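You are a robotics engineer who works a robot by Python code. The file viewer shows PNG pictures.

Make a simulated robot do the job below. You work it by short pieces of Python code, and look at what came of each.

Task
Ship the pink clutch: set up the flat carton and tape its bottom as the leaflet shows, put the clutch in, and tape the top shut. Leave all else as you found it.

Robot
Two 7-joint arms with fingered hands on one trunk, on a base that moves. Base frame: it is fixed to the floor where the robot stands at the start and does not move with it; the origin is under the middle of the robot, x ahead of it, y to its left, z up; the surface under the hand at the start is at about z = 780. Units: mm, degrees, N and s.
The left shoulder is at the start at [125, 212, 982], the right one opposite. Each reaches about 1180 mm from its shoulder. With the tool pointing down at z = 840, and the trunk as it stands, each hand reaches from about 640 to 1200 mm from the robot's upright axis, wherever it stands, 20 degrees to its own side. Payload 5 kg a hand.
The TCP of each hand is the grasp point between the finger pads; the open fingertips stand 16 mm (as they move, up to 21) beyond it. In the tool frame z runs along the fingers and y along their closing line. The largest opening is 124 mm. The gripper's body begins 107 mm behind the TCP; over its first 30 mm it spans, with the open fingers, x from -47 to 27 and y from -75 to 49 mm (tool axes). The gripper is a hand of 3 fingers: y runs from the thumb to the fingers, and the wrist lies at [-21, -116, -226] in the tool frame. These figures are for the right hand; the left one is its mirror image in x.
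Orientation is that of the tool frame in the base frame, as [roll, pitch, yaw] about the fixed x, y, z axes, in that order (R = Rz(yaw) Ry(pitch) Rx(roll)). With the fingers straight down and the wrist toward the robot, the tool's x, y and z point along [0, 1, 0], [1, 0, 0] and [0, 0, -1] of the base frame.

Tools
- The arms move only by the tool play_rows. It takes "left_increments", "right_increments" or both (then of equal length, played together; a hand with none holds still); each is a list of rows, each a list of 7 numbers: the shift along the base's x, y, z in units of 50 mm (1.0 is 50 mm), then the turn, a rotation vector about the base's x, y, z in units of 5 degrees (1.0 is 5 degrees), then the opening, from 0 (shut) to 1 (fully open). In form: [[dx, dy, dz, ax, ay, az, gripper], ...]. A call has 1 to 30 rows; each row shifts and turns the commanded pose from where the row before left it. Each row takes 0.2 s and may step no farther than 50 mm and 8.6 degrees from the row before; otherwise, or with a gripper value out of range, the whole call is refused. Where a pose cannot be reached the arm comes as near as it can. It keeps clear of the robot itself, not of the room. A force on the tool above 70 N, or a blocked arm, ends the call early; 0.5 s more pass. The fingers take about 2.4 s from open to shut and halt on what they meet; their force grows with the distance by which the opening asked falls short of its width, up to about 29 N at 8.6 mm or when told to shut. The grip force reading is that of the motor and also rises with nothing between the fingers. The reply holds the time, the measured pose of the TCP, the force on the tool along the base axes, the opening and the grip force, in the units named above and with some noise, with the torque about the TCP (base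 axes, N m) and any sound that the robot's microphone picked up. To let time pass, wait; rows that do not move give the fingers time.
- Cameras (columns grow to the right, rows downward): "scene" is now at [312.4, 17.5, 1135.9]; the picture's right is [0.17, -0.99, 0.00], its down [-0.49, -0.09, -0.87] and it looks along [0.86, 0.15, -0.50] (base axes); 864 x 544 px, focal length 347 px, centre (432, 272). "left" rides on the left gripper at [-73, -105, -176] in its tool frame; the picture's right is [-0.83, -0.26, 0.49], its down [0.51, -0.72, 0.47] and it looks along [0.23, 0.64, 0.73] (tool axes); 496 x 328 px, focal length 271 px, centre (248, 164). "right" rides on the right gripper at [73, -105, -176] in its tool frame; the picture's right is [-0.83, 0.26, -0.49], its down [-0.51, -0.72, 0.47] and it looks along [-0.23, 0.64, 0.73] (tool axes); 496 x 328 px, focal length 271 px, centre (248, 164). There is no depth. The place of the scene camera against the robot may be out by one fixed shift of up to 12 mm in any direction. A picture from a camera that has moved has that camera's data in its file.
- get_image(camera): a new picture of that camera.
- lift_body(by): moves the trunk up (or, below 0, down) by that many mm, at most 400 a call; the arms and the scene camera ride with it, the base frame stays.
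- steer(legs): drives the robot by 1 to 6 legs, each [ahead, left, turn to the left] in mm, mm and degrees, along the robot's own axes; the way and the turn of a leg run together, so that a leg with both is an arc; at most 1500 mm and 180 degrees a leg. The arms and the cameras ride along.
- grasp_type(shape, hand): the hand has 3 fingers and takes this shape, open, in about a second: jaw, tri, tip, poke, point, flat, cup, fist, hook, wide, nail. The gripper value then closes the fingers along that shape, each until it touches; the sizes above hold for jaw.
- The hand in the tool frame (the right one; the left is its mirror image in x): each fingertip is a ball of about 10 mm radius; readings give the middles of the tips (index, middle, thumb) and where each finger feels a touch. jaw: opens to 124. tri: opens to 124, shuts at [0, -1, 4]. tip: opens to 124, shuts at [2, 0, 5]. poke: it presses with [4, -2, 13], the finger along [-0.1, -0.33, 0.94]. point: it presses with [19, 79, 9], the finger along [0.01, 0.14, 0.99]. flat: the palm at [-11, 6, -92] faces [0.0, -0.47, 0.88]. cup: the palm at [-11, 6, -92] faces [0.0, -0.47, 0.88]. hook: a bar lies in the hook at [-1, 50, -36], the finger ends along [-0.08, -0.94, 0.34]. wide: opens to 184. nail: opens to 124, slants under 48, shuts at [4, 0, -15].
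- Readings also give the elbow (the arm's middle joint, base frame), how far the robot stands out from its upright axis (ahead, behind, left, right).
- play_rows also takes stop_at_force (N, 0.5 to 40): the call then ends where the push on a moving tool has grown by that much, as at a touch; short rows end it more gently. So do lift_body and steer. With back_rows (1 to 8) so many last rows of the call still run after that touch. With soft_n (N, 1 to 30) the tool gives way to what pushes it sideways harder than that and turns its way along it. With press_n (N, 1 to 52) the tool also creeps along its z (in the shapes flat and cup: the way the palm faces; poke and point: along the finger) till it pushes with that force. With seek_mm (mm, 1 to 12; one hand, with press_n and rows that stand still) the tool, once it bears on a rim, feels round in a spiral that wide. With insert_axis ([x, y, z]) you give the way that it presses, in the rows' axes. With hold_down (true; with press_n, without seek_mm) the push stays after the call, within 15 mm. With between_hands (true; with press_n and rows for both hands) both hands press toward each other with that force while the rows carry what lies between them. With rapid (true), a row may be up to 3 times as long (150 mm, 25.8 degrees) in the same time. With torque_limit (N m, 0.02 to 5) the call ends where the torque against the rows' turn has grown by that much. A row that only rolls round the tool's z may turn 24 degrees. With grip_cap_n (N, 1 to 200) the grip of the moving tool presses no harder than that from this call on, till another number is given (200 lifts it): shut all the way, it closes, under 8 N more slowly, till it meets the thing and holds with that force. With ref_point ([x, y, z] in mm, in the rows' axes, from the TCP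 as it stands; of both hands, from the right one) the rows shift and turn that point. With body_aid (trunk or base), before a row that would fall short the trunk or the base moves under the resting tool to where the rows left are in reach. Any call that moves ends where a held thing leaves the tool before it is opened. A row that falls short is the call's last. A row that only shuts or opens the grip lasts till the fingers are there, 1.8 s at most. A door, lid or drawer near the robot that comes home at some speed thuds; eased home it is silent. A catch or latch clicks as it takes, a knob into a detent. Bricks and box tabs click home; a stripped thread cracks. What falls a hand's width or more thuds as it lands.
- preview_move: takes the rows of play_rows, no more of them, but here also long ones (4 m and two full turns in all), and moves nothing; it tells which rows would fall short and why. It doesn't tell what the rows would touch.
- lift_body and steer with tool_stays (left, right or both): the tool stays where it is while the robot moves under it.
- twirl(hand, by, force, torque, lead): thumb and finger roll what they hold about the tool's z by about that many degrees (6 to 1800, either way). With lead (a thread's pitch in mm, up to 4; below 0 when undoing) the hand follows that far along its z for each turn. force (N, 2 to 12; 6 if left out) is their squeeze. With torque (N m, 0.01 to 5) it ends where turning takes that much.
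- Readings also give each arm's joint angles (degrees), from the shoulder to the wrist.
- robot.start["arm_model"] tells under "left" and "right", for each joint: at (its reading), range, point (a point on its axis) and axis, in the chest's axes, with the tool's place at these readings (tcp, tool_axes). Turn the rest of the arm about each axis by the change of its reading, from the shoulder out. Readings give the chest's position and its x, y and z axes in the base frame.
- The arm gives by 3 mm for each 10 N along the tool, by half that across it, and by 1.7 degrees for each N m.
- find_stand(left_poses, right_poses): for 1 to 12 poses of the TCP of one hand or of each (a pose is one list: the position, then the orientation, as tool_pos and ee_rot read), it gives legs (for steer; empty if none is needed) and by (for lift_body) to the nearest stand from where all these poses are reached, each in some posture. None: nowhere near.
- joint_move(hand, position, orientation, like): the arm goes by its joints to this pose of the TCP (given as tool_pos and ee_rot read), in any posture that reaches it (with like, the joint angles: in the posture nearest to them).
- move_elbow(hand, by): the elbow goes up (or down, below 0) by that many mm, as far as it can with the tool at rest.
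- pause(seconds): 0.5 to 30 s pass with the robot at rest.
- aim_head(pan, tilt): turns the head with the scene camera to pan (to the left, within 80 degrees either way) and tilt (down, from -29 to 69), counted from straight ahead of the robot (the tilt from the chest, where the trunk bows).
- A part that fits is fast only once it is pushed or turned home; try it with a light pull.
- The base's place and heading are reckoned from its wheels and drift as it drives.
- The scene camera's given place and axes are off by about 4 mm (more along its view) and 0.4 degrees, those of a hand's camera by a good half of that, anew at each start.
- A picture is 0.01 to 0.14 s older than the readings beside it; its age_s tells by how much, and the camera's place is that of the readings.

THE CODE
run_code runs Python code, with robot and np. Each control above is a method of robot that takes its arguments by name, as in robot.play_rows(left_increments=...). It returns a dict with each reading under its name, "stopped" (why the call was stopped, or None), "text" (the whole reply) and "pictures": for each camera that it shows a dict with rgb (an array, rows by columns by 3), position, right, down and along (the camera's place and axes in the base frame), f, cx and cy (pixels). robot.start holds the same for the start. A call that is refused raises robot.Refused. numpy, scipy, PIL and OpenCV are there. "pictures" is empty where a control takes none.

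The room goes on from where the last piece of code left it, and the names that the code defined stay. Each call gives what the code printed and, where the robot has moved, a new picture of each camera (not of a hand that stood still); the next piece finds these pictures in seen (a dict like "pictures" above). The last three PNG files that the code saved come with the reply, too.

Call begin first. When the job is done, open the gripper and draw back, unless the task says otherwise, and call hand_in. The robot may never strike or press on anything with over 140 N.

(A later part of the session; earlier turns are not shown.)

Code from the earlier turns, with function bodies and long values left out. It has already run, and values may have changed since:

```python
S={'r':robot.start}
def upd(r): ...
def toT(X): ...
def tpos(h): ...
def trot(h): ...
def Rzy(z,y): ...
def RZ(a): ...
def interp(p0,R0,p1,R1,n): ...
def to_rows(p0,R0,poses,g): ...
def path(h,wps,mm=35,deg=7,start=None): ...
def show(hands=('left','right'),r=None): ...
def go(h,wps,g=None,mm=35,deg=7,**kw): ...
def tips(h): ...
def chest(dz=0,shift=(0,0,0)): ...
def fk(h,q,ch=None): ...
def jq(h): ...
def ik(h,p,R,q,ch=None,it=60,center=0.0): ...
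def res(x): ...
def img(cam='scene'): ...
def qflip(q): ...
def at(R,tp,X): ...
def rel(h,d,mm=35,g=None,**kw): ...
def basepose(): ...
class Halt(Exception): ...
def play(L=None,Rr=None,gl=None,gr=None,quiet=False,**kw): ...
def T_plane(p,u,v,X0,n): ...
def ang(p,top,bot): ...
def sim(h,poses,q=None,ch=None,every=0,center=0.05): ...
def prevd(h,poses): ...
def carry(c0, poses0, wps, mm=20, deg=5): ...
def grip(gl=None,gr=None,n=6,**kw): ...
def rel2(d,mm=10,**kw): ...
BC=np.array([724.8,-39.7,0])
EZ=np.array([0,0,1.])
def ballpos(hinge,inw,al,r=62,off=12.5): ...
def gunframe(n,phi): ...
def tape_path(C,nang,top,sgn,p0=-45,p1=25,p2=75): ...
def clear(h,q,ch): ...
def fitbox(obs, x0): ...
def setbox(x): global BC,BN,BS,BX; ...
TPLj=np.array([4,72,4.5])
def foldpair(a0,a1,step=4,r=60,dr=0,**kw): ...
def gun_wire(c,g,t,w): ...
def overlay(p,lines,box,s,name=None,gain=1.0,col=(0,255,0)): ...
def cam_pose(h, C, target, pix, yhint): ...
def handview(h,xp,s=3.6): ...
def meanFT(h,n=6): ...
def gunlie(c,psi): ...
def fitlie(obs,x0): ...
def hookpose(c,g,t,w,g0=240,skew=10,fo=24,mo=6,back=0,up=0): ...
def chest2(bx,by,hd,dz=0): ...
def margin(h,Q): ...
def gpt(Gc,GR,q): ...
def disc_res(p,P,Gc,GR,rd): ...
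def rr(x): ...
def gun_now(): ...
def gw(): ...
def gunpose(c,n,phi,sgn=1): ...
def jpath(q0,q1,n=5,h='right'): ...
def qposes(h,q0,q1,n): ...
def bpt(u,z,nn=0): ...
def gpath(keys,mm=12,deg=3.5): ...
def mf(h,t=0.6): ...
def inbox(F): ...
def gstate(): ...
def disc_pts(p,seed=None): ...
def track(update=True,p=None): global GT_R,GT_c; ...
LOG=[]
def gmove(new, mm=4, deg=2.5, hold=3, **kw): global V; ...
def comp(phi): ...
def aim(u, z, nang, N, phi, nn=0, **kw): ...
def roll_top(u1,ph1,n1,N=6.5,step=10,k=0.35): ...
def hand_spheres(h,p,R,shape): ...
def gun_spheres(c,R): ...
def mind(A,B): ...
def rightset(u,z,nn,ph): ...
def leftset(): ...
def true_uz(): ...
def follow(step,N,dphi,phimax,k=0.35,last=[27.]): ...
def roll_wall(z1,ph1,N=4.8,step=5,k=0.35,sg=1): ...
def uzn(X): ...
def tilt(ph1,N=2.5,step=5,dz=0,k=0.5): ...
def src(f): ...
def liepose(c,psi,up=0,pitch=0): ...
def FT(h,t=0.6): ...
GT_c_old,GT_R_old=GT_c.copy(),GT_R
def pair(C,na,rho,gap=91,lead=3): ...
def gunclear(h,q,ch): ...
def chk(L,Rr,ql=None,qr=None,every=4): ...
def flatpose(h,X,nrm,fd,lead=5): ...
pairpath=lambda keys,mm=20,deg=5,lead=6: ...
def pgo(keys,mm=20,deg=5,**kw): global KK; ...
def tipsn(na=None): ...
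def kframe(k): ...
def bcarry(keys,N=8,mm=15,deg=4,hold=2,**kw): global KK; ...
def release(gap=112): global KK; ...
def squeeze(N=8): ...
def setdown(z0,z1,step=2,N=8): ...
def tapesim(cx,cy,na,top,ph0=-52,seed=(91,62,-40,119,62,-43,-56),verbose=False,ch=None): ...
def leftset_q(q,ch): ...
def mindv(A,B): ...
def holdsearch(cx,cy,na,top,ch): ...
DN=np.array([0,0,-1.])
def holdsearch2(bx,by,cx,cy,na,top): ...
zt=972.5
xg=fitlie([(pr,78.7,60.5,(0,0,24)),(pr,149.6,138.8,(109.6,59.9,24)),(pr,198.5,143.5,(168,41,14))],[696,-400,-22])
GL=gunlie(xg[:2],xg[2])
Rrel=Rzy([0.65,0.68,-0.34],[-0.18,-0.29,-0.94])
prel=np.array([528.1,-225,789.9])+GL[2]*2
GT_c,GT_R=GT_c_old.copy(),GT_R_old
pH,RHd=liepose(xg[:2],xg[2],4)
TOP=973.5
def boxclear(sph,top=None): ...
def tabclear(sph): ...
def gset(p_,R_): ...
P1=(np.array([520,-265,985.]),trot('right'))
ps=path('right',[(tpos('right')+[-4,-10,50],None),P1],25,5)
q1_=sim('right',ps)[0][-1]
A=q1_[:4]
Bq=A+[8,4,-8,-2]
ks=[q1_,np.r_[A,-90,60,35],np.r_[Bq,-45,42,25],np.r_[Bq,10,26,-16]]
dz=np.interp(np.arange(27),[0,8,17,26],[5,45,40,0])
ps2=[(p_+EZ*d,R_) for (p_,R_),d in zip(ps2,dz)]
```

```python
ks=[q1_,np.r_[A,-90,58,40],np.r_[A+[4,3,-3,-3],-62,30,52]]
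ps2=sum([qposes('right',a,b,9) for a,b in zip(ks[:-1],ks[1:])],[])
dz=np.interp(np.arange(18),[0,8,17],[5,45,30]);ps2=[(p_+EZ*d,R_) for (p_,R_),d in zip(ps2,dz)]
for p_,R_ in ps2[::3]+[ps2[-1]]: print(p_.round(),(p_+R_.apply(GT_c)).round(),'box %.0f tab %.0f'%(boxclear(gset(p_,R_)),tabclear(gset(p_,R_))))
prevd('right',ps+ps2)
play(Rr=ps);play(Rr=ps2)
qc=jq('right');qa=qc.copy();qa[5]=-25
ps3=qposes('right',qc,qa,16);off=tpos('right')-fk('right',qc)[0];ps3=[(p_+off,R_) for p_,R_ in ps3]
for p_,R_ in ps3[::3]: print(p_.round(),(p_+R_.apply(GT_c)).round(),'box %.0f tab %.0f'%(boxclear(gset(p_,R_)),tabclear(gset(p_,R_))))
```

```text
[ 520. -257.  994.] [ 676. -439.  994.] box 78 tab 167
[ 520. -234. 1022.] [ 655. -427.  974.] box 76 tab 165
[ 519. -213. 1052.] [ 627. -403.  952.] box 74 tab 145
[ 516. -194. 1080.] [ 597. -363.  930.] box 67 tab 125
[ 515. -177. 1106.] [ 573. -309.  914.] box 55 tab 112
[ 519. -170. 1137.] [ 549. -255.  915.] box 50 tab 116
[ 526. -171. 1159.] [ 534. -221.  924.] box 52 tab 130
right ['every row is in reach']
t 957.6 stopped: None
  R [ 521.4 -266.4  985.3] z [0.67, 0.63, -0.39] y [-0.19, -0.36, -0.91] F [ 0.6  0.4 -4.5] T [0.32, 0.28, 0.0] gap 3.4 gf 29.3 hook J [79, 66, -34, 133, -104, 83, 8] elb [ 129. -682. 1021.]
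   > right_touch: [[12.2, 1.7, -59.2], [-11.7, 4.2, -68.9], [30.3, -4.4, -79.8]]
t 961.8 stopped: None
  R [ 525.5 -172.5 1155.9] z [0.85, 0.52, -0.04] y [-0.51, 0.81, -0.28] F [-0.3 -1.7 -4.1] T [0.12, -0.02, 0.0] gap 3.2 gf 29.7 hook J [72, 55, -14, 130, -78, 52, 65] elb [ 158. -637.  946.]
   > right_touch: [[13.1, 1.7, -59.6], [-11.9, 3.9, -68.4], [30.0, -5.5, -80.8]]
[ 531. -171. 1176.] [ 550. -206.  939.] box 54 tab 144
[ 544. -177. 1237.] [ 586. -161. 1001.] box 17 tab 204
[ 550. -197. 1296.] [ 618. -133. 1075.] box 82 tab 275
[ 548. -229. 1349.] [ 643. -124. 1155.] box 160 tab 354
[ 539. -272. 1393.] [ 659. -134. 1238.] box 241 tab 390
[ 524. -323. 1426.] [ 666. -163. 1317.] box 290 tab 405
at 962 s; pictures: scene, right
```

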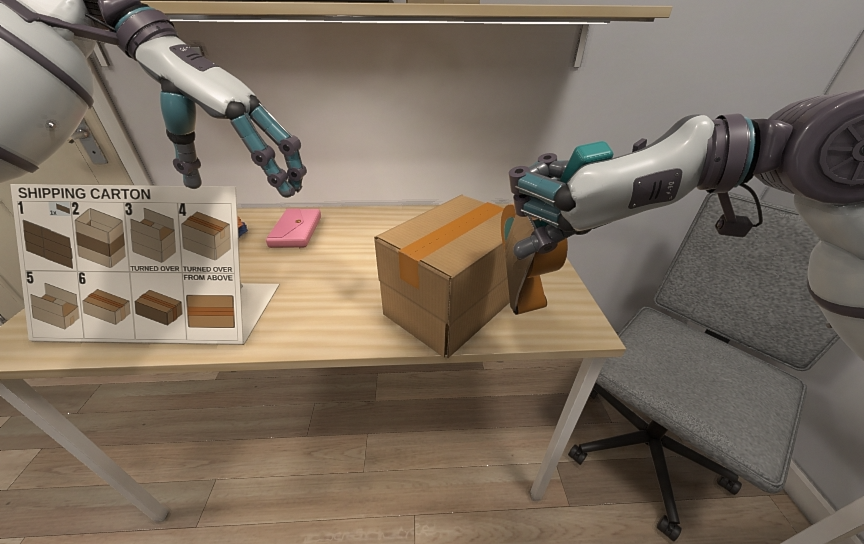

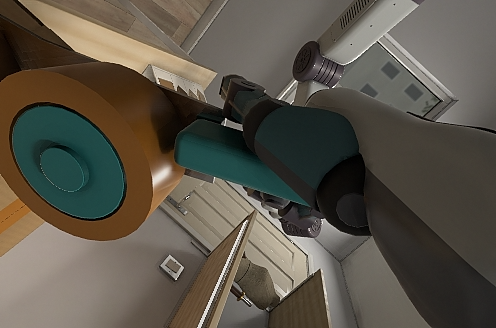

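```python
for i in range(3):
    r=upd(robot.move_elbow(hand='right',by=90));print(jq('right').round(),toT(r['right_elbow']).round())
    if toT(r['right_elbow'])[2]>1120: break
qc=jq('right');qa=qc.copy();qa[5]=-22
ps3=qposes('right',qc,qa,14);off=tpos('right')-fk('right',qc)[0];ps3=[(p_+off,R_) for p_,R_ in ps3]
for p_,R_ in ps3[::2]: print(p_.round(),(p_+R_.apply(GT_c)).round(),'box %.0f tab %.0f'%(boxclear(gset(p_,R_)),tabclear(gset(p_,R_))))
```

```text
[ 82.  68. -32. 130. -68.  37.  59.] [ 127. -687. 1040.]
[111.  76. -66. 130. -53.  26.  47.] [ 107. -708. 1128.]
[ 533. -174. 1169.] [ 547. -214.  932.] box 53 tab 137
[ 547. -181. 1194.] [ 572. -200.  956.] box 34 tab 161
[ 560. -190. 1220.] [ 596. -190.  983.] box 11 tab 187
[ 570. -202. 1245.] [ 619. -183. 1011.] box 25 tab 214
[ 578. -217. 1270.] [ 640. -181. 1041.] box 49 tab 243
[ 585. -235. 1293.] [ 660. -183. 1072.] box 79 tab 272
[ 588. -255. 1315.] [ 679. -188. 1103.] box 109 tab 303
at 967 s; pictures: scene
```

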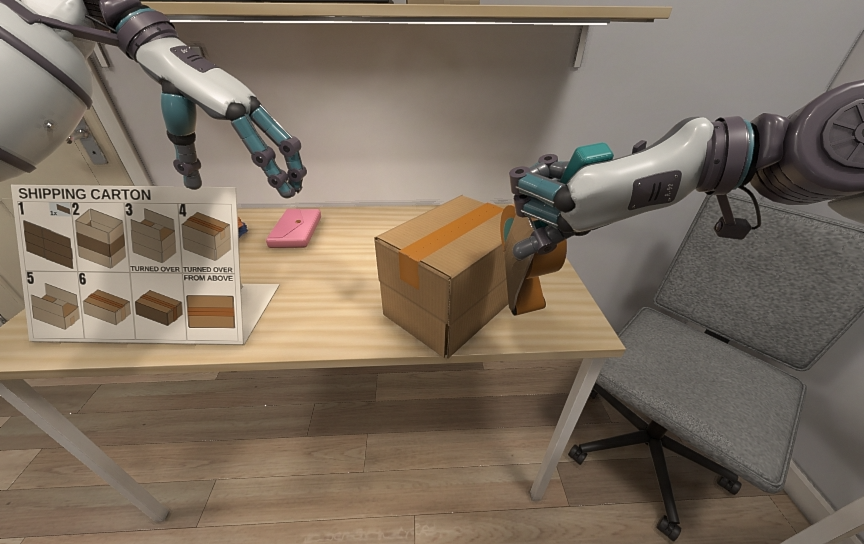

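```python
rel('right',[0,-15,65],mm=20,quiet=True)
for i in range(2):
    if toT(S['r']['right_elbow'])[2]>1170: break
    r=upd(robot.move_elbow(hand='right',by=70));print(jq('right').round(),toT(r['right_elbow']).round())
qc=jq('right');qa=qc.copy();qa[5]=-22
ps3=qposes('right',qc,qa,14);off=tpos('right')-fk('right',qc)[0];ps3=[(p_+off,R_) for p_,R_ in ps3]
mc=min(boxclear(gset(p_,R_)) for p_,R_ in ps3);print(mc,ps3[-1][0])
if mc>40: play(Rr=ps3)
```

```text
[ 156.   76. -106.  127.  -33.   26.   37.] [  81. -709. 1209.]
63.33451777477107 [ 606.3 -297.1 1372.6]
t 976.1 stopped: None
  R [ 604.8 -297.2 1372.4] z [0.91, -0.09, 0.4] y [0.03, 0.99, 0.15] F [ 0.2  0.2 -3.9] T [-0.06, 0.15, 0.0] gap 2.9 gf 28.5 hook J [152, 77, -101, 127, -32, -21, 35] elb [  84. -708. 1206.]
   > right_touch: [[13.0, 0.0, -60.7], [-12.3, 1.5, -69.9], [30.2, -6.1, -82.5]]
at 976 s; pictures: scene, right
```

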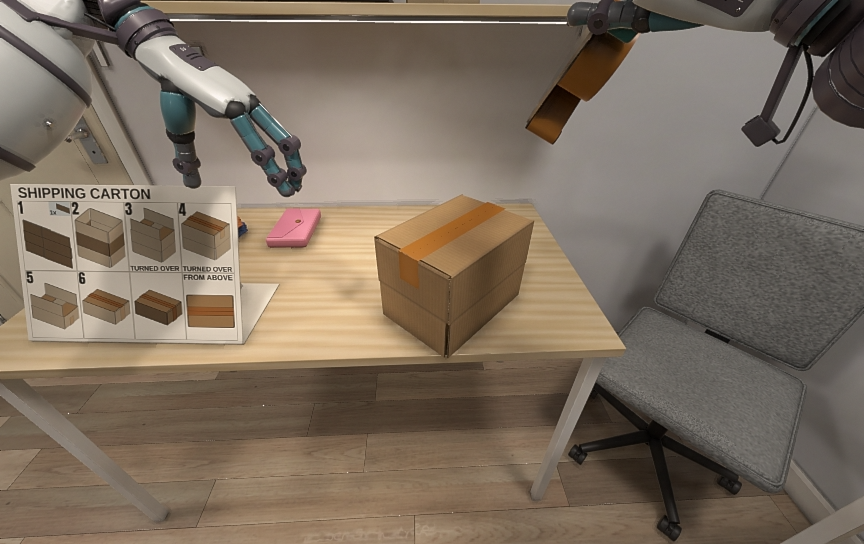

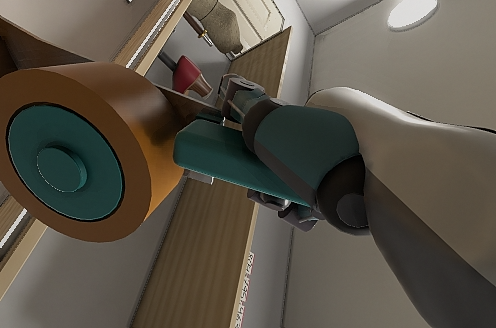

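```python
track()
Pt=gunpose(bpt(-10,1040,-130),BN,0)
qt,e1,e2,_=ik('right',Pt[0],Pt[1],[110,45,-51,105,54,-52,-51],it=60,center=0.05);print(qt,e1,e2)
qc=jq('right');qm=(qc+qt)/2;qm[5]=-45
ps=qposes('right',qc,qm,10)+qposes('right',qm,qt,10);ps[-1]=Pt
for p_,R_ in ps[::3]: print(p_.round(),(p_+R_.apply(GT_c)).round(),'box %.0f'%boxclear(gset(p_,R_)))
Q,w=sim('right',ps,every=5);prevd('right',ps)
play(Rr=ps)
```

```text
track: roller moved (g,t,n) [-4.   3.  -2.1] rot [-1.1  0.  -0.7] rms 0.22
[114.1  50.7 -47.9 111.3  53.7 -67.2 -38.5] 2.1379944468496842e-06 7.737459078044021e-07
[ 613. -299. 1384.] [ 709. -250. 1166.] box 172
[ 639. -308. 1404.] [ 735. -252. 1188.] box 193
[ 666. -316. 1405.] [ 751. -256. 1186.] box 192
[ 690. -320. 1389.] [ 751. -257. 1163.] box 169
[ 708. -315. 1359.] [ 733. -250. 1127.] box 134
[ 717. -301. 1319.] [ 696. -239. 1086.] box 95
[ 716. -281. 1275.] [ 643. -226. 1050.] box 63
0 [148.  76. -97. 126. -27. -23.  30.] err 0 0 elb [  97. -706. 1205.] wr [ 393. -388. 1293.]
5 [139.  69. -84. 122.  -6. -35.  12.] err 0 0 elb [ 152. -685. 1203.] wr [ 420. -354. 1324.]
10 [135.  63. -76. 118.  14. -47.  -3.] err 0 0 elb [ 198. -662. 1202.] wr [ 444. -324. 1348.]
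15 [132.  59. -72. 114.  37. -54. -17.] err 0 0 elb [ 230. -642. 1197.] wr [ 467. -307. 1365.]
19 [130.  56. -69. 111.  57. -58. -31.] err 0 0 elb [ 246. -632. 1189.] wr [ 487. -307. 1371.]
right ['every row is in reach']
t 983.8 stopped: None
  R [ 715.  -270.8 1261.4] z [0.86, -0.33, -0.39] y [0.36, 0.93, -0.0] F [ 0.5  0.1 -3.7] T [-0.06, -0.19, 0.01] gap 2.8 gf 28.9 hook J [150, 58, -94, 111, 59, -47, -23] elb [ 211. -639. 1266.]
   > right_touch: [[12.3, -0.8, -61.0], [-11.1, 1.4, -69.5], [28.6, -5.0, -82.0]]
at 984 s; pictures: scene, right
```

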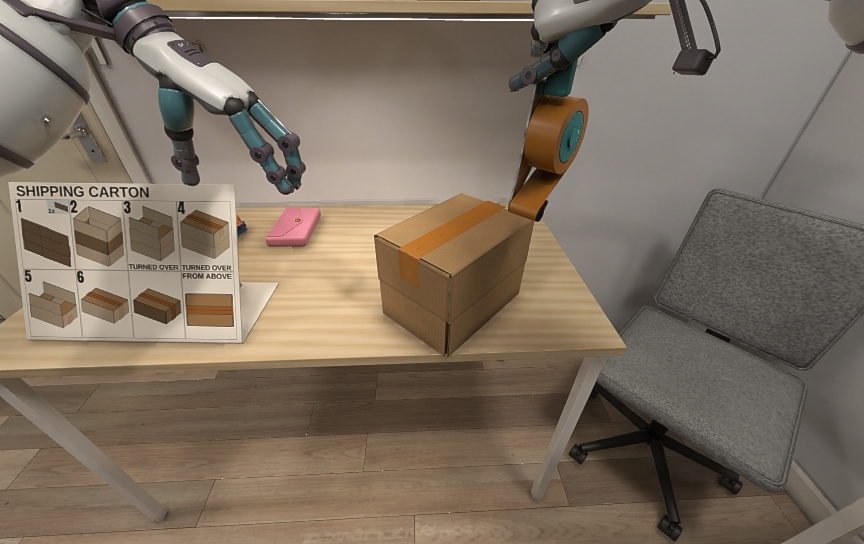

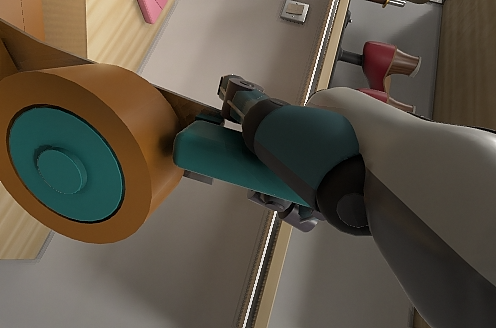

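```python
r=upd(robot.steer(legs=[[62,0,0]]));show();print(basepose())
track()
p=img('scene')
boxl=lambda top=None:[[bpt(u,(top or TOP)-1,n) for u,n in((131.5,91),(-131.5,91),(-131.5,-91),(131.5,-91),(131.5,91))],[bpt(131.5,(top or TOP)-1,-91),bpt(131.5,780,-91)],[bpt(131.5,(top or TOP)-1,91),bpt(131.5,780,91)]]
overlay(p,gw()+boxl(),(350,0,650,400),3,'z.png')
```

```text
t 987.4 stopped: None
  L [ 661.3  200.9 1113.6] z [-0.01, -0.0, -1.0] y [-0.18, -0.98, 0.0] F [-0.5 -0.8  0. ] T [-0.01, -0.06, 0.0] gap 115.5 gf 0.1 jaw J [112, 44, -46, 86, 112, -105, -51] elb [ 380.  490. 1097.]
  R [ 774.5 -271.5 1261. ] z [0.86, -0.34, -0.39] y [0.36, 0.93, -0.01] F [-0.4  0.3 -3.5] T [-0.03, -0.2, -0.01] gap 2.8 gf 28.9 hook J [150, 58, -94, 111, 59, -48, -23] elb [ 273. -643. 1267.]
   > right_touch: [[11.7, -0.8, -60.7], [-12.1, 2.7, -69.8], [28.9, -5.9, -82.1]]
(array([-67.2, -38.1]), 0.0)
track: roller moved (g,t,n) [ 1.2  0.8 -1.1] rot [ 0.4 -0.2 -0.2] rms 0.21
at 988 s; pictures: scene, right, left, z.png
```

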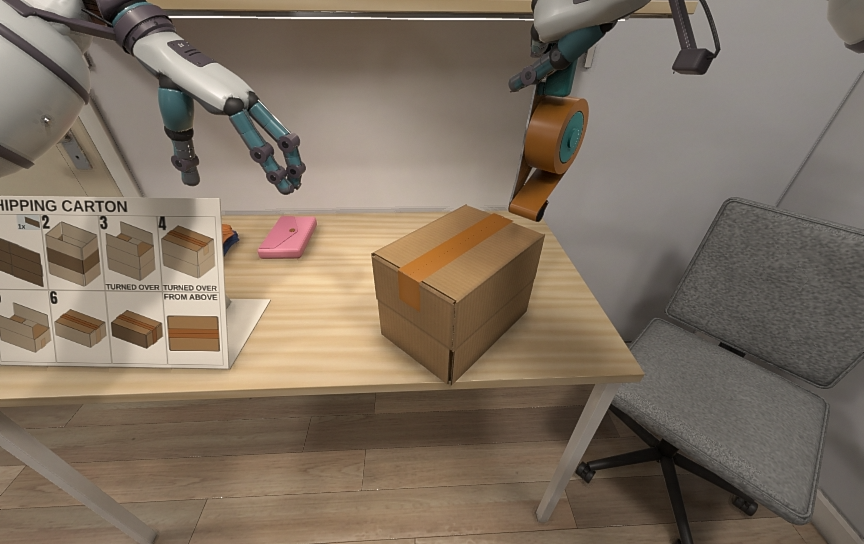

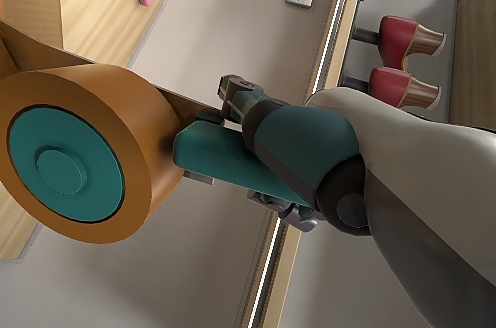

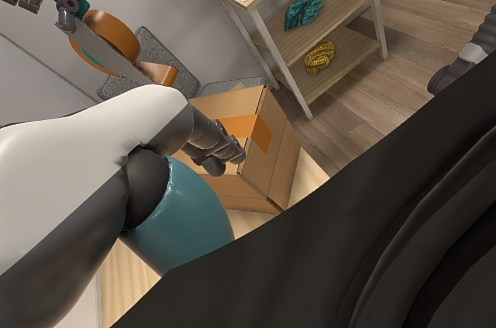

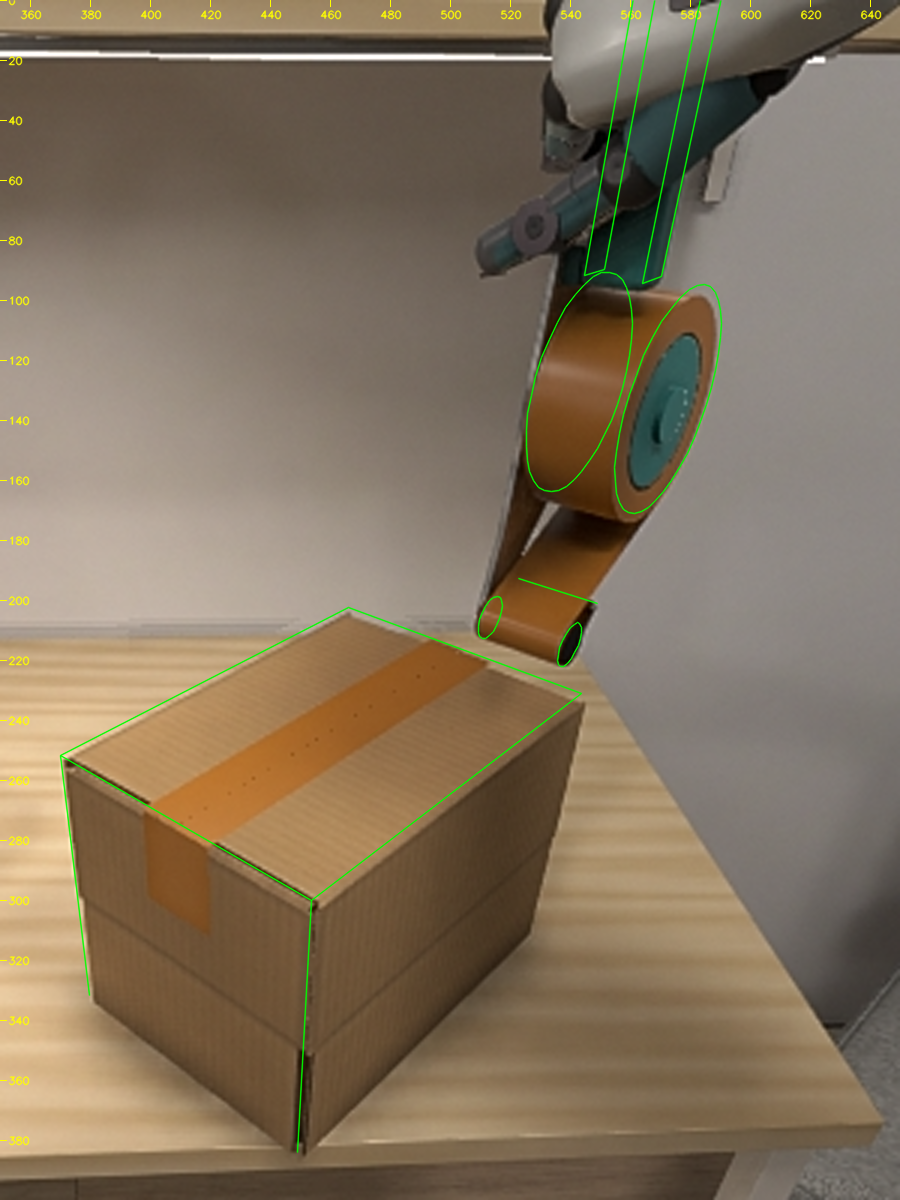

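```python
def shelfclear(sph): return min(np.linalg.norm(np.maximum(0,np.maximum(np.array([897,-518,1292])-c,c-np.array([1240,900,1320]))))-r for c,r in sph)
def sweep(keys,ql=None,every=3):
    ps=gpath(keys,20,6);ch=chest();q=ik('right',*ps[0],jq('right'),ch,it=60,center=0.05)[0];Q,w=sim('right',ps,q=q,ch=ch)
    LS=leftset_q(ql,ch) if ql is not None else leftset()
    for i in list(range(0,len(ps),every))+[len(ps)-1]:
        p_,R_=ps[i];g_=gset(p_,R_);c=p_+R_.apply(GT_c);M=(R_*GT_R).as_matrix()
        print(uzn(c).round(),round(np.degrees(np.arctan2(M[:,0]@BS,M[2,0]))),Q[i].round().astype(int).tolist(),'arm %.0f %s'%clear('right',Q[i],ch),'shelf %.0f box %.0f tab %.0f left %.0f'%(shelfclear(g_),boxclear(g_),tabclear(g_),mindv(LS,g_)))
    print('worst',w);return ps
RH3=RZ(-10)*Rzy(DN,[0,-1,0]);PH=at(RH3,TPLj,bpt(-20,TOP+10,60))
qh=ik('left',PH[0],PH[1],jq('left'),it=60,center=0.05)[0];print(qh,clear('left',qh,chest()))
T0=TOP
keys=[gstate(),(-60,1010,-130,-5),(-185,930,-130,-35),(-185,T0-58,0,-52),(-146,T0-58,0,-52),(-145,T0-12,0,-42),(-130,T0+10,0,-22),(-60,T0+10,0,-10),(0,T0+10,0,0),(110,T0+10,0,28),(133,T0+10,0,58),(145,T0-58,0,80),(145,T0-58,0,41)]
ps=sweep(keys,qh)
```

```text
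[112.6  22.5 -59.1  68.2 101.3 -90.  -54.9] (np.float64(49.18746909777795), 'shelf')
[ -57. 1031. -101.] -1 [137, 60, -78, 112, 60, -53, -28] arm 289 shelf shelf 126 box 43 tab 236 left 135
[ -76. 1000. -130.] -9 [129, 64, -73, 108, 68, -50, -34] arm 264 shelf shelf 122 box 21 tab 205 left 172
[-122.  970. -130.] -20 [122, 62, -70, 94, 83, -46, -47] arm 185 shelf shelf 105 box 9 tab 175 left 201
[-169.  940. -130.] -31 [116, 57, -65, 76, 98, -49, -62] arm 117 shelf shelf 112 box 29 tab 145 left 236
[-185.  926.  -93.] -40 [114, 48, -61, 60, 103, -54, -68] arm 79 shelf shelf 82 box 37 tab 131 left 225
[-185.  920.  -37.] -47 [114, 36, -57, 41, 104, -59, -73] arm 65 shelf shelf 68 box 37 tab 110 left 195
[-166.  916.   -0.] -52 [114, 30, -53, 33, 102, -62, -74] arm 80 shelf shelf 83 box 17 tab 96 left 163
[-145.  946.    0.] -45 [113, 36, -53, 51, 95, -58, -64] arm 36 shelf shelf 39 box -3 tab 141 left 137
[-138.  972.    0.] -32 [115, 41, -55, 67, 84, -55, -56] arm 38 shelf shelf 42 box -10 tab 177 left 120
[-112.  984.    0.] -19 [116, 44, -58, 83, 70, -54, -45] arm 104 shelf shelf 36 box -5 tab 188 left 96
[-60. 983.   0.] -10 [117, 45, -59, 98, 56, -57, -35] arm 178 shelf shelf 69 box -5 tab 188 left 61
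[ -0. 983.  -0.] 0 [117, 44, -60, 111, 43, -66, -26] arm 261 shelf shelf 114 box -5 tab 188 left 25
[ 55. 984.  -0.] 14 [120, 38, -65, 123, 29, -78, -23] arm 322 table shelf 189 box -5 tab 189 left 14
[110. 984.   0.] 28 [123, 28, -73, 131, 16, -92, -23] arm 319 table shelf 263 box -5 tab 188 left 54
[124. 984.   0.] 46 [125, 19, -84, 134, -1, -103, -30] arm 317 table shelf 297 box -5 tab 188 left 47
[136. 966.   0.] 64 [120, 11, -96, 134, -22, -108, -43] arm 265 table shelf 343 box -12 tab 171 left 42
[145. 916.  -0.] 80 [104, 8, -106, 127, -48, -102, -58] arm 150 table shelf 408 box -3 tab 120 left 75
[145. 916.  -0.] 63 [94, 11, -85, 132, -40, -96, -61] arm 112 table shelf 378 box -3 tab 121 left 48
[145. 915.  -0.] 47 [88, 10, -67, 135, -27, -94, -61] arm 106 table shelf 350 box -3 tab 120 left 55
[145. 916.  -0.] 41 [86, 9, -61, 135, -23, -95, -61] arm 106 table shelf 342 box -3 tab 121 left 46
worst 0.00936420042914765
at 988 s; pictures: none, as the robot has not moved
```

```python
keys=[gstate(),(-60,1015,-150,-5),(-190,935,-150,-35),(-190,T0-58,-60,-47),(-185,T0-58,0,-52)]
ps=gpath(keys,15,4);print(min(boxclear(gset(*x)) for x in ps),len(ps));prevd('right',gpath(keys,30,8))
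play(Rr=ps)
track()
V=gstate().copy();print(V)
PH=at(RH3,TPLj,bpt(-20,TOP+10,69))
go('left',[(PH[0]+EZ*70,RH3),(PH[0]+EZ*8,RH3)],mm=20)
print(clear('left',jq('left'),chest()),clear('right',jq('right'),chest()),[uzn(t) for t in tips('left')])
```

```text
29.00000000000003 28
right ['every row is in reach']
t 996.4 stopped: None
  R [1026.9 -400.7  970.8] z [0.39, 0.11, -0.91] y [0.48, 0.82, 0.31] F [ 0.3 -0.1 -3.6] T [-0.23, -0.37, -0.03] gap 2.7 gf 29.1 hook J [123, 24, -82, 14, 133, -62, -87] elb [ 471. -416. 1141.]
   > right_touch: [[12.4, -1.3, -60.8], [-12.1, 0.8, -70.3], [28.7, -6.7, -82.6]]
track: roller moved (g,t,n) [-0.9  0.9  0.8] rot [-0.2  0.3 -0.2] rms 0.21
[-188.   913.4    2.5  -52. ]
t 1000.8 stopped: None
  L [780.5 -19.5 996.1] z [-0.01, -0.0, -1.0] y [-0.18, -0.98, 0.0] F [ 0.7  1.2 -0.4] T [-0.04, 0.01, 0.01] gap 115.5 gf 0.1 jaw J [112, 21, -56, 66, 99, -93, -56] elb [ 471.  314. 1069.]
   > right_touch: [[11.7, -2.1, -62.2], [-11.7, 0.8, -71.2], [28.2, -6.7, -82.4]]
(np.float64(36.35765727238001), 'shelf') (np.float64(79.95007034171755), 'shelf') [array([-12. , 991.9,  61.9]), array([-32. , 990.5,  75.4]), array([ 64. , 993.7, 184.7])]
at 1001 s; pictures: scene, right, left
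```

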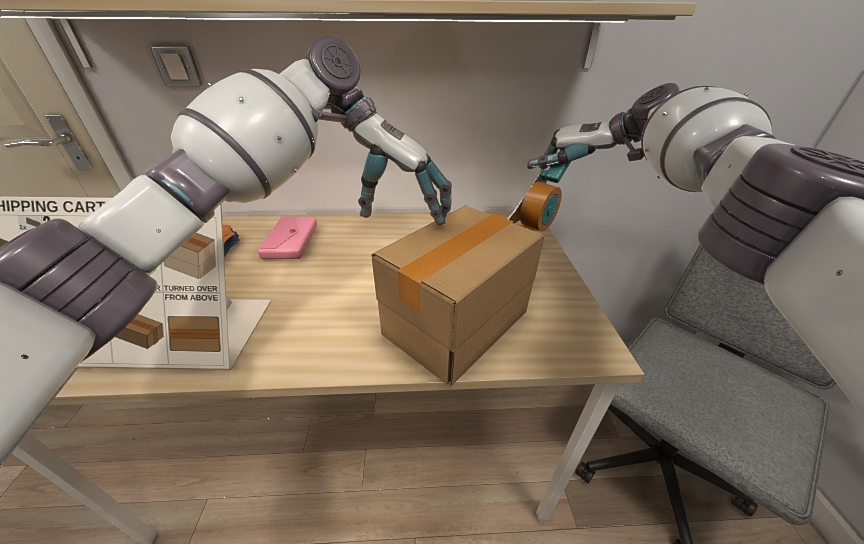

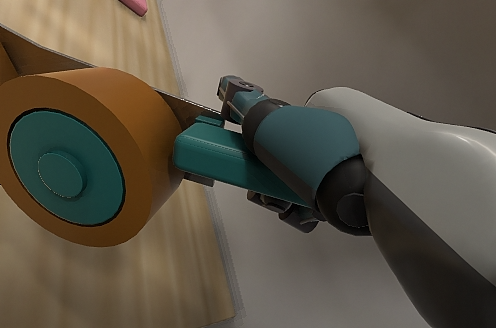

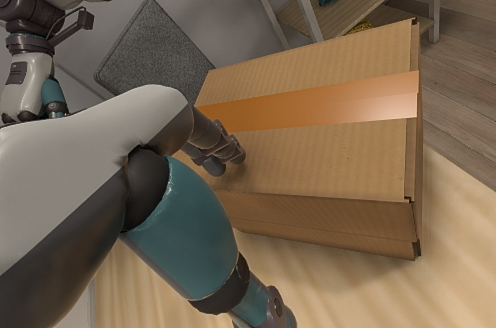

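```python
r=upd(robot.play_rows(left_increments=[[0,0,0,0,0,0,1.0]]*10,press_n=14,hold_down=True));show(['left'])
LOG2=len(LOG)
V=gstate().copy();gmove([-160,T0-58,0,-52],mm=6)
for u in np.arange(-154,-130,2.0):
    F=gmove([u,T0-58,0,-52],hold=4)
    if F[0]<-5.3: break
```

```text
t 1005.0 stopped: None
  L [779.6 -21.  986.5] z [0.0, -0.03, -1.0] y [-0.17, -0.98, 0.03] F [-0.7  0.9 13.1] T [-1.04, 0.02, -0.08] gap 116.0 gf 0.0 jaw J [110, 21, -55, 67, 99, -91, -56] elb [ 468.  316. 1056.]
   > left_mean force: [0.49, 0.98, 10.03]
   > left_still pressing with: 14
   > left_touch: [-, [10.4, 75.1, 15.4], -]
   > right_mean force: [-0.18, 0.18, -4.14]
   > right_touch: [[11.5, -2.1, -61.0], [-11.6, 0.9, -70.3], [28.1, -7.3, -83.3]]
cmd [-160.   915.5    0.   -52. ] is [-158.4  917.8   -3.1  -52.3] F [0.2 0.  0. ] L [ 0.  0. 14.]
cmd [-154.   915.5    0.   -52. ] is [-151.1  915.7   -1.   -52.2] F [-0.  -0.2  0.1] L [-0. -0. 14.]
cmd [-152.   915.5    0.   -52. ] is [-150.7  917.2   -2.   -52.2] F [-0.1 -0.   0.2] L [-1. -0. 14.]
cmd [-150.   915.5    0.   -52. ] is [-147.8  915.7   -2.5  -52.2] F [0.1 0.  0.1] L [-1. -0. 14.]
cmd [-148.   915.5    0.   -52. ] is [-145.2  916.6   -0.7  -52.2] F [-0.3 -0.2 -0.1] L [-0. -0. 15.]
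cmd [-146.   915.5    0.   -52. ] is [-143.5  915.6   -0.6  -52.2] F [ 0.1 -0.1 -0. ] L [-0.  1. 14.]
cmd [-144.   915.5    0.   -52. ] is [-142.9  916.6   -0.7  -52.2] F [ 0.3 -0.1 -0.1] L [ 1.  2. 15.]
cmd [-142.   915.5    0.   -52. ] is [-141.7  916.4   -2.   -52.2] F [ 0.1 -0.1 -0. ] L [-0.  1. 14.]
cmd [-140.   915.5    0.   -52. ] is [-139.9  916.8   -1.8  -52.2] F [-0.8  0.2 -0. ] L [ 0.  0. 14.]
cmd [-138.   915.5    0.   -52. ] is [-137.6  916.9   -2.2  -52. ] F [-3.2  0.1 -0. ] L [-0.  0. 14.]
cmd [-136.   915.5    0.   -52. ] is [-137.1  914.2   -2.9  -51.7] F [-4.2  0.2 -0.2] L [ 1.  0. 14.]
cmd [-134.   915.5    0.   -52. ] is [-134.6  913.8   -2.4  -51.6] F [-5.6  0.3  0.4] L [-0.  2. 14.]
at 1020 s; pictures: scene, right, left
```

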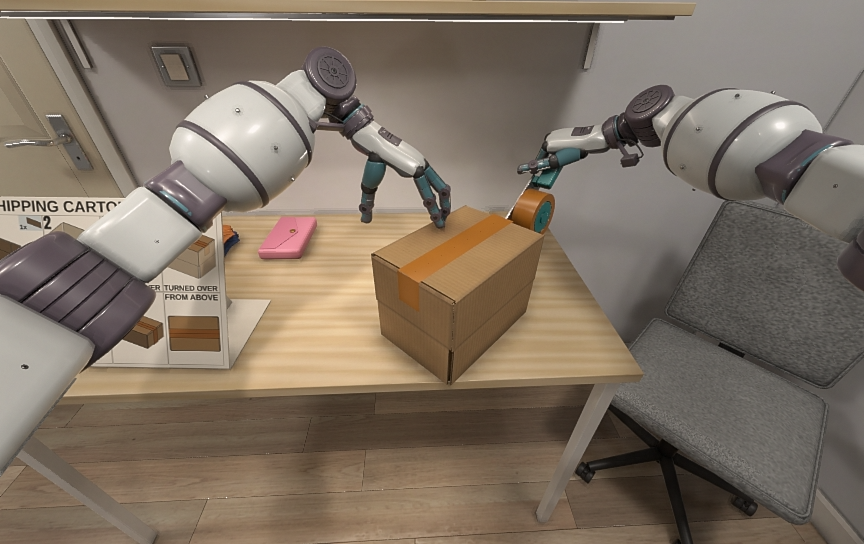

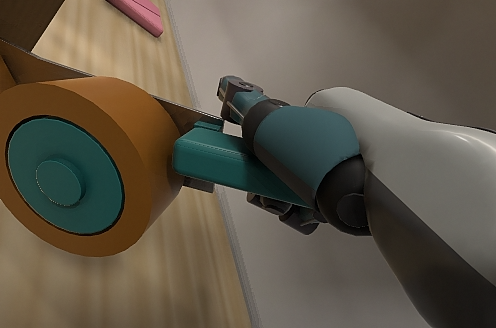

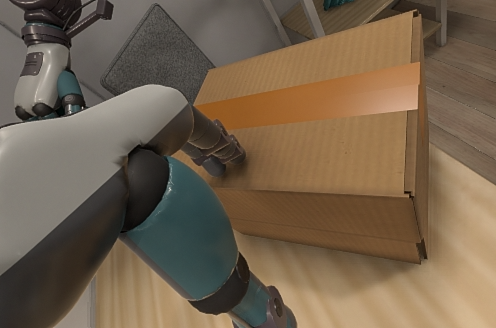

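```python
p=track(update=False)
roll_wall(T0-33,-50,N=5.6,step=5,k=0.5,sg=-1)
p=track(update=False)
```

```text
track: roller moved (g,t,n) [ 0.3 11.  -3.3] rot [-2.7 -0.7 -2.6] rms 0.20
cmd [-134.   920.5    0.   -51.6] is [-135.3  917.    -1.7  -51. ] F [-5.  -0.1 -0.1] L [ 1.  1. 14.]
cmd [-133.7  925.5    0.   -51.2] is [-134.4  923.7   -0.3  -50.7] F [-3.4 -0.2 -0. ] L [ 2.  1. 14.]
cmd [-132.6  930.5    0.   -50.8] is [-134.4  927.2   -1.6  -50.4] F [-4.4  0.1 -0.1] L [ 2.  0. 14.] heard: rip
cmd [-132.   935.5    0.   -50.4] is [-134.8  930.9   -2.7  -49.8] F [-4.7  0.1 -0.6] L [ 0.  1. 14.]
cmd [-131.6  940.5    0.   -50. ] is [-132.8  934.7   -3.8  -49.3] F [-5.2  0.2 -0.4] L [ 1.  0. 14.]
track: roller moved (g,t,n) [ 1.9  9.5 -0.5] rot [-3.2 -0.5 -2.2] rms 0.20
at 1030 s; pictures: scene, right
```

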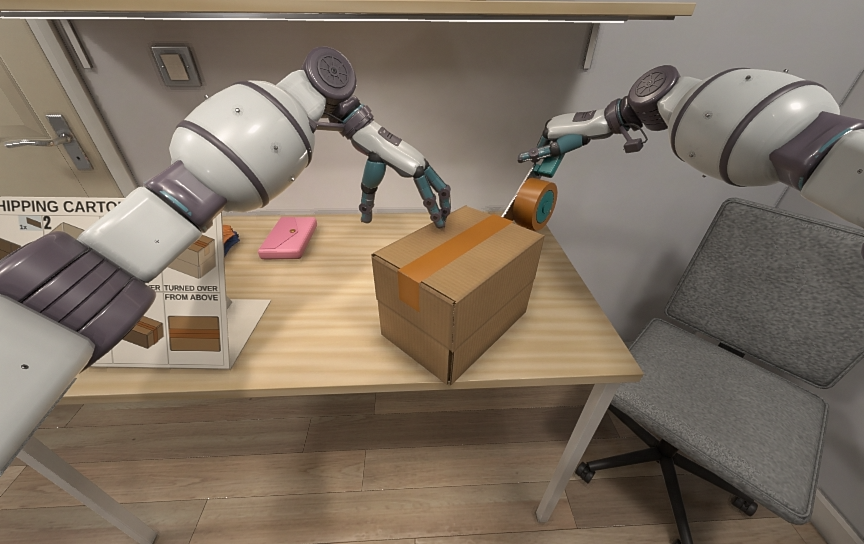

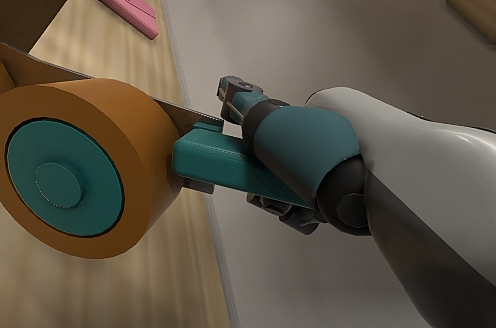

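```python
def follow2(step,N,dphi,phimax,last,amax,k=0.4):
    F=LOG[-1][2];Fm=np.hypot(F[0],F[2])
    na=np.degrees(np.arctan2(F[0],F[2]))+np.degrees(0.4/max(Fm,2)) if Fm>1.8 else last[0]+12
    na=np.clip(na,last[0]-5,amax);last[0]=na;a=np.radians(min(amax,na+step/12*57/2))
    nv=np.array([np.sin(a),np.cos(a)]);tv=np.array([np.cos(a),-np.sin(a)])
    d=tv*step+nv*np.clip(k*(Fm-N),-2,1.5)
    gmove([V[0]+d[0],V[1]+d[1],V[2],min(phimax,V[3]+dphi)],mm=2,deg=1.5);return na
V[2]=1.5
roll_wall(T0-3,-42,N=5.3,step=5,k=0.5,sg=-1)
p=track(update=False);print(clear('right',jq('right'),chest()),shelfclear(gset(tpos('right'),trot('right'))))
```

```text
cmd [-131.5  945.5    1.5  -48.7] is [-131.9  942.1   -2.2  -47.9] F [-5.3 -0.5 -0.5] L [ 0.  1. 14.] heard: rip
cmd [-131.5  950.5    1.5  -47.3] is [-132.7  946.7   -2.   -46.7] F [-5.  -0.   0.1] L [ 1.  1. 15.]
cmd [-131.3  955.5    1.5  -46. ] is [-134.2  951.8   -2.8  -45.2] F [-4.4  0.4 -0.3] L [ 1.  1. 13.]
cmd [-130.9  960.5    1.5  -44.7] is [-132.9  956.    -3.3  -43.9] F [-4.6  0.2 -0.4] L [ 2. -0. 14.]
cmd [-130.6  965.5    1.5  -43.3] is [-132.3  959.9   -0.7  -42.2] F [-5.  -0.2 -0.6] L [ 2.  0. 14.] heard: rip
cmd [-130.4  970.5    1.5  -42. ] is [-129.7  967.9   -2.   -41.7] F [-2.6 -0.3 -0.1] L [ 1.  2. 14.]
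track: roller moved (g,t,n) [ 0.9 10.2 -2.6] rot [-2.9 -0.8 -2.4] rms 0.20
(np.float64(25.89640524548885), 'shelf') 29.362124644092162
at 1040 s; pictures: scene, right
```

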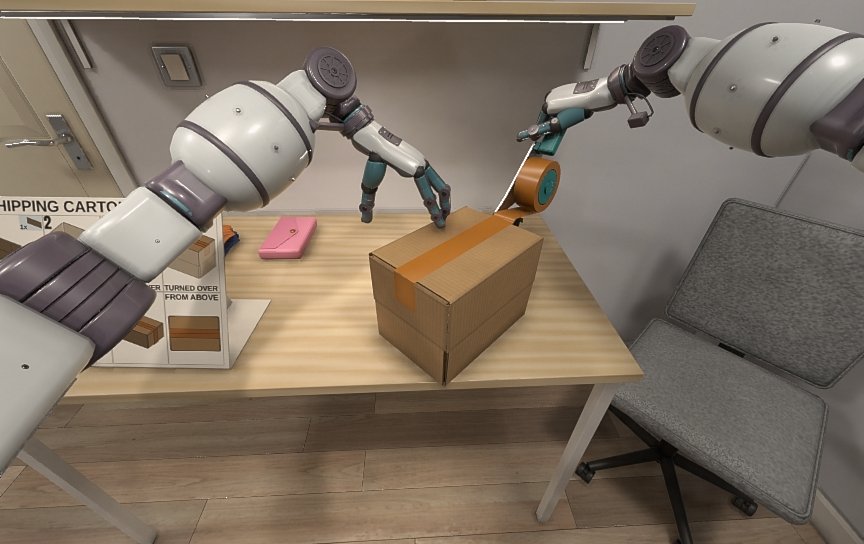

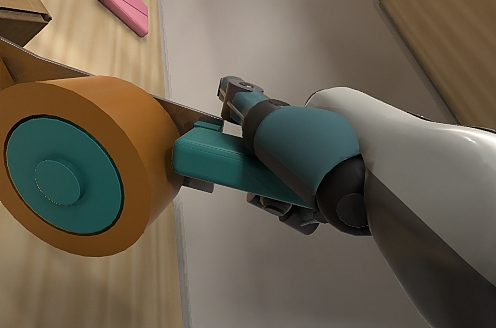

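```python
p=img('scene');pl=img('left')
overlay(p,gw()+boxl(),(350,150,580,400),4.5,'z.png')
overlay(pl,boxl(),(180,0,496,290),3.6,'z2.png')
print(FT('left'),[uzn(t) for t in tips('left')])
```

```text
(array([-0.2,  2.6, 14.3]), array([-1.1,  0. , -0. ])) [array([-12.2, 985.5,  62.5]), array([-30.7, 984.7,  76.1]), array([ 64. , 983.1, 185.2])]
at 1044 s; pictures: scene, z.png, z2.png
```

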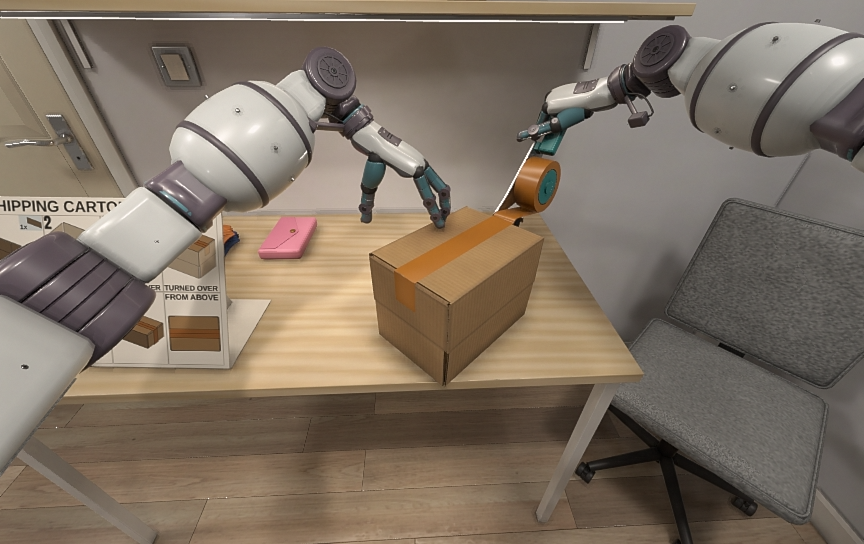

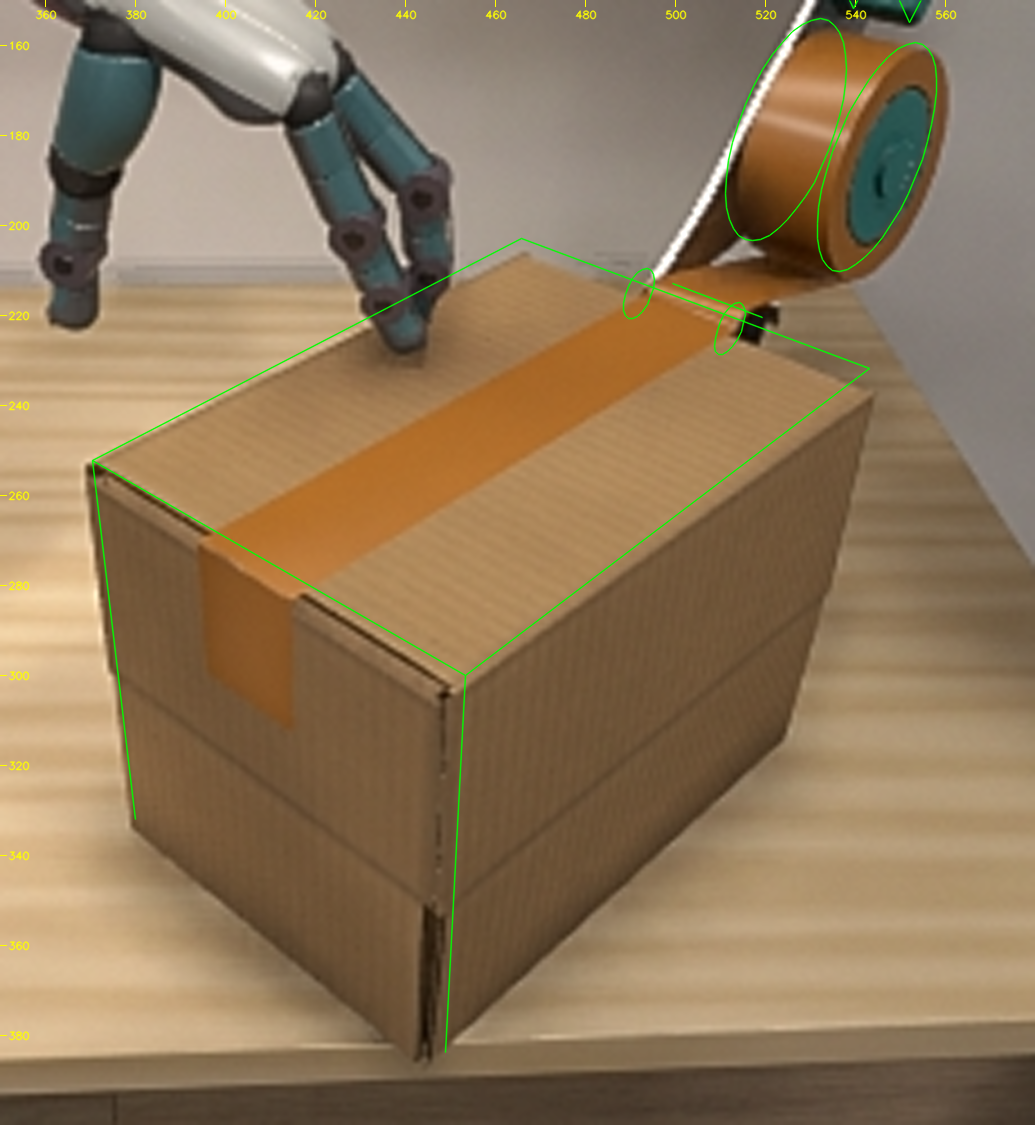

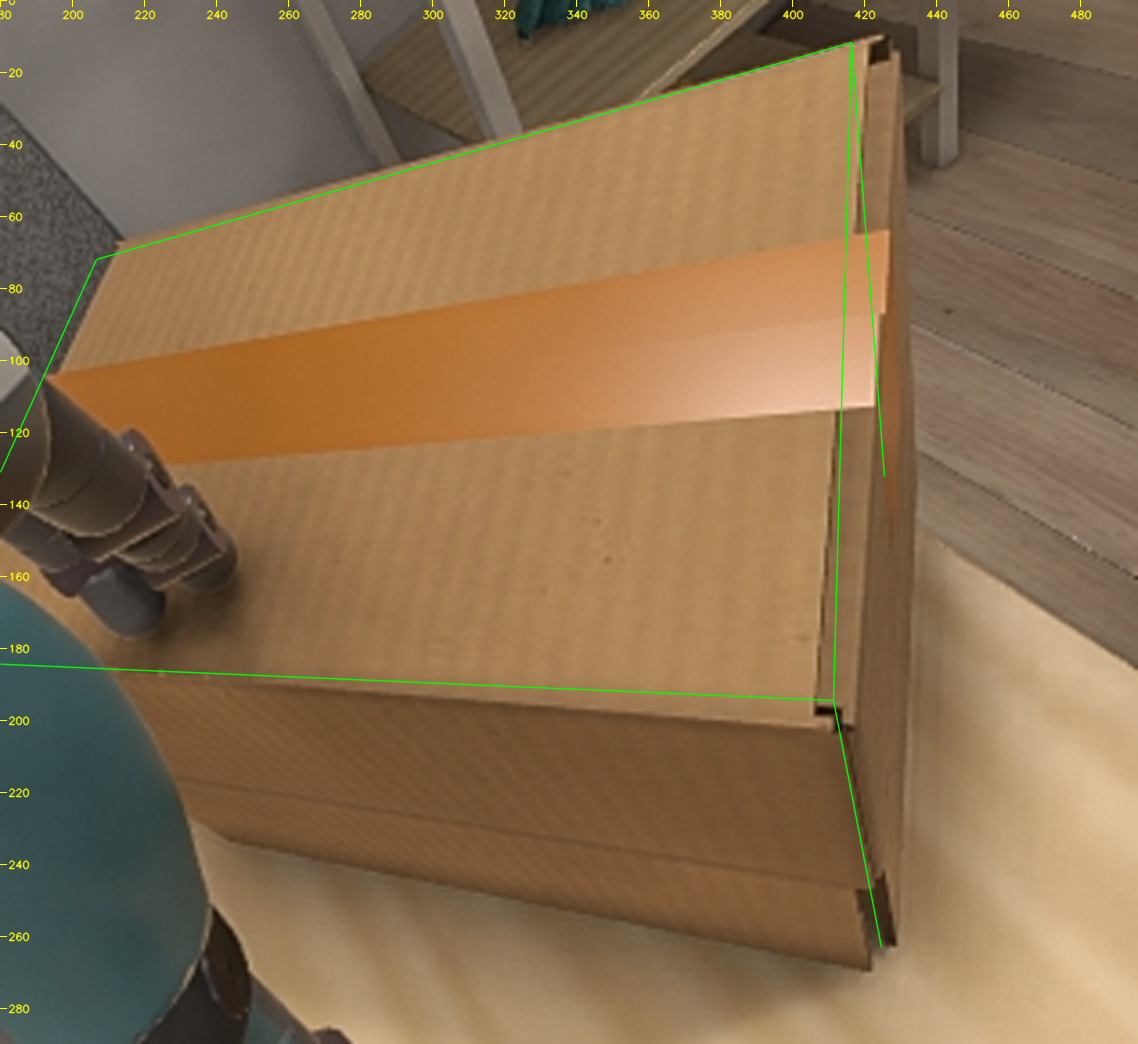

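```python
Xc=bpt(*V[:3]);Rc=gunpose(Xc,BN,V[3]);old=BX.copy()
x=fitbox([(pl,212.5,67,(-132,-91,zt)),(pl,426,10,(132,-91,zt)),(pl,416,201,(132,91,zt)),(p,368,251.5,(132,91,zt)),(p,448,302.5,(132,-91,zt)),(p,543,236,(-132,-91,zt)),(p,466,204.5,(-132,91,zt))],BX)
setbox(x);print(old,x)
track()
cc=Rc[0]+Rc[1].apply(GT_c);M=(Rc[1]*GT_R).as_matrix();print('cmd roller now',uzn(cc),'axis yaw',np.degrees(np.arctan2(M[1,2],M[0,2])),'axis tilt',np.degrees(np.arcsin(M[2,2])),gstate())
```

```text
box [ 703.7 -121.2   43.2] res [-0.8  1.4  1.7  1.4 -0.1 -1.1  0.1  0.7 -0.3 -0.5  0.7 -1.7  1.3 -0.5]
[ 707.8 -124.2   45.1] [ 703.7 -121.2   43.2]
track: roller moved (g,t,n) [ 1.4  9.3 -3. ] rot [-2.7 -0.7 -2.2] rms 0.18
cmd roller now [-143.3  965.3    4. ] axis yaw 43.4744999127678 axis tilt -2.289855947640838 [-143.   963.1    0.2  -39.5]
at 1046 s; pictures: none, as the robot has not moved
```

```python
V=np.array([-142.5,965.3,2.5,-39.7]);Pn=gunpose(bpt(*V[:3]),BN,V[3])
r=upd(robot.play_rows(right_increments=to_rows(Rc[0],Rc[1],interp(Rc[0],Rc[1],Pn[0],Pn[1],3),0)))
gmove(V+[0.8,0.5,0,0])
lst=[-90.]
for i in range(9):
    na=follow2(2.5,4.2,3.2,-10,lst,0)
    print('   na',round(na))
    if na>-8: break
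```

```text
cmd [-141.7  965.8    2.5  -39.7] is [-142.8  965.     0.4  -39.5] F [-4.  -0.4  0.3] L [ 2.  1. 14.]
cmd [-141.   968.2    2.5  -36.5] is [-142.1  965.5    0.3  -35.9] F [-3.5  0.   0. ] L [ 3.  1. 14.]
   na -81
cmd [-140.2  970.6    2.5  -33.3] is [-141.4  967.3   -1.4  -32.7] F [-4.5 -0.2  0.7] L [ 4.  2. 15.]
   na -83
cmd [-139.5  973.     2.5  -30.1] is [-137.9  974.7   -0.7  -30.4] F [-1.7 -0.   0.7] L [ 3.  0. 13.] heard: rip
   na -76
cmd [-137.2  974.3    2.5  -26.9] is [-136.1  974.7   -1.7  -26.8] F [-5.9  0.1  4.1] L [ 3.  1. 14.]
   na -58
cmd [-136.3  977.     2.5  -23.7] is [-137.5  975.9    0.9  -23.3] F [-4.4  0.2  2.3] L [ 3.  1. 14.]
   na -52
cmd [-134.9  979.1    2.5  -20.5] is [-132.1  980.1   -0.8  -20.9] F [-0.1 -0.4  0.6] L [ 2.  1. 14.]
   na -57
cmd [-132.1  979.6    2.5  -17.3] is [-129.3  979.2   -0.3  -17.6] F [0.3 0.4 0.9] L [ 1.  0. 13.]
   na -45
cmd [-129.3  979.5    2.5  -14.1] is [-126.2  979.6   -0.5  -14.3] F [-0.1  0.   1.3] L [ 2.  1. 14.]
   na -33
cmd [-126.5  979.     2.5  -10.9] is [-121.7  979.4   -0.5  -11.5] F [-0.1  0.3  3.1] L [ 3.  1. 13.]
   na -21
at 1063 s; pictures: scene, right
```

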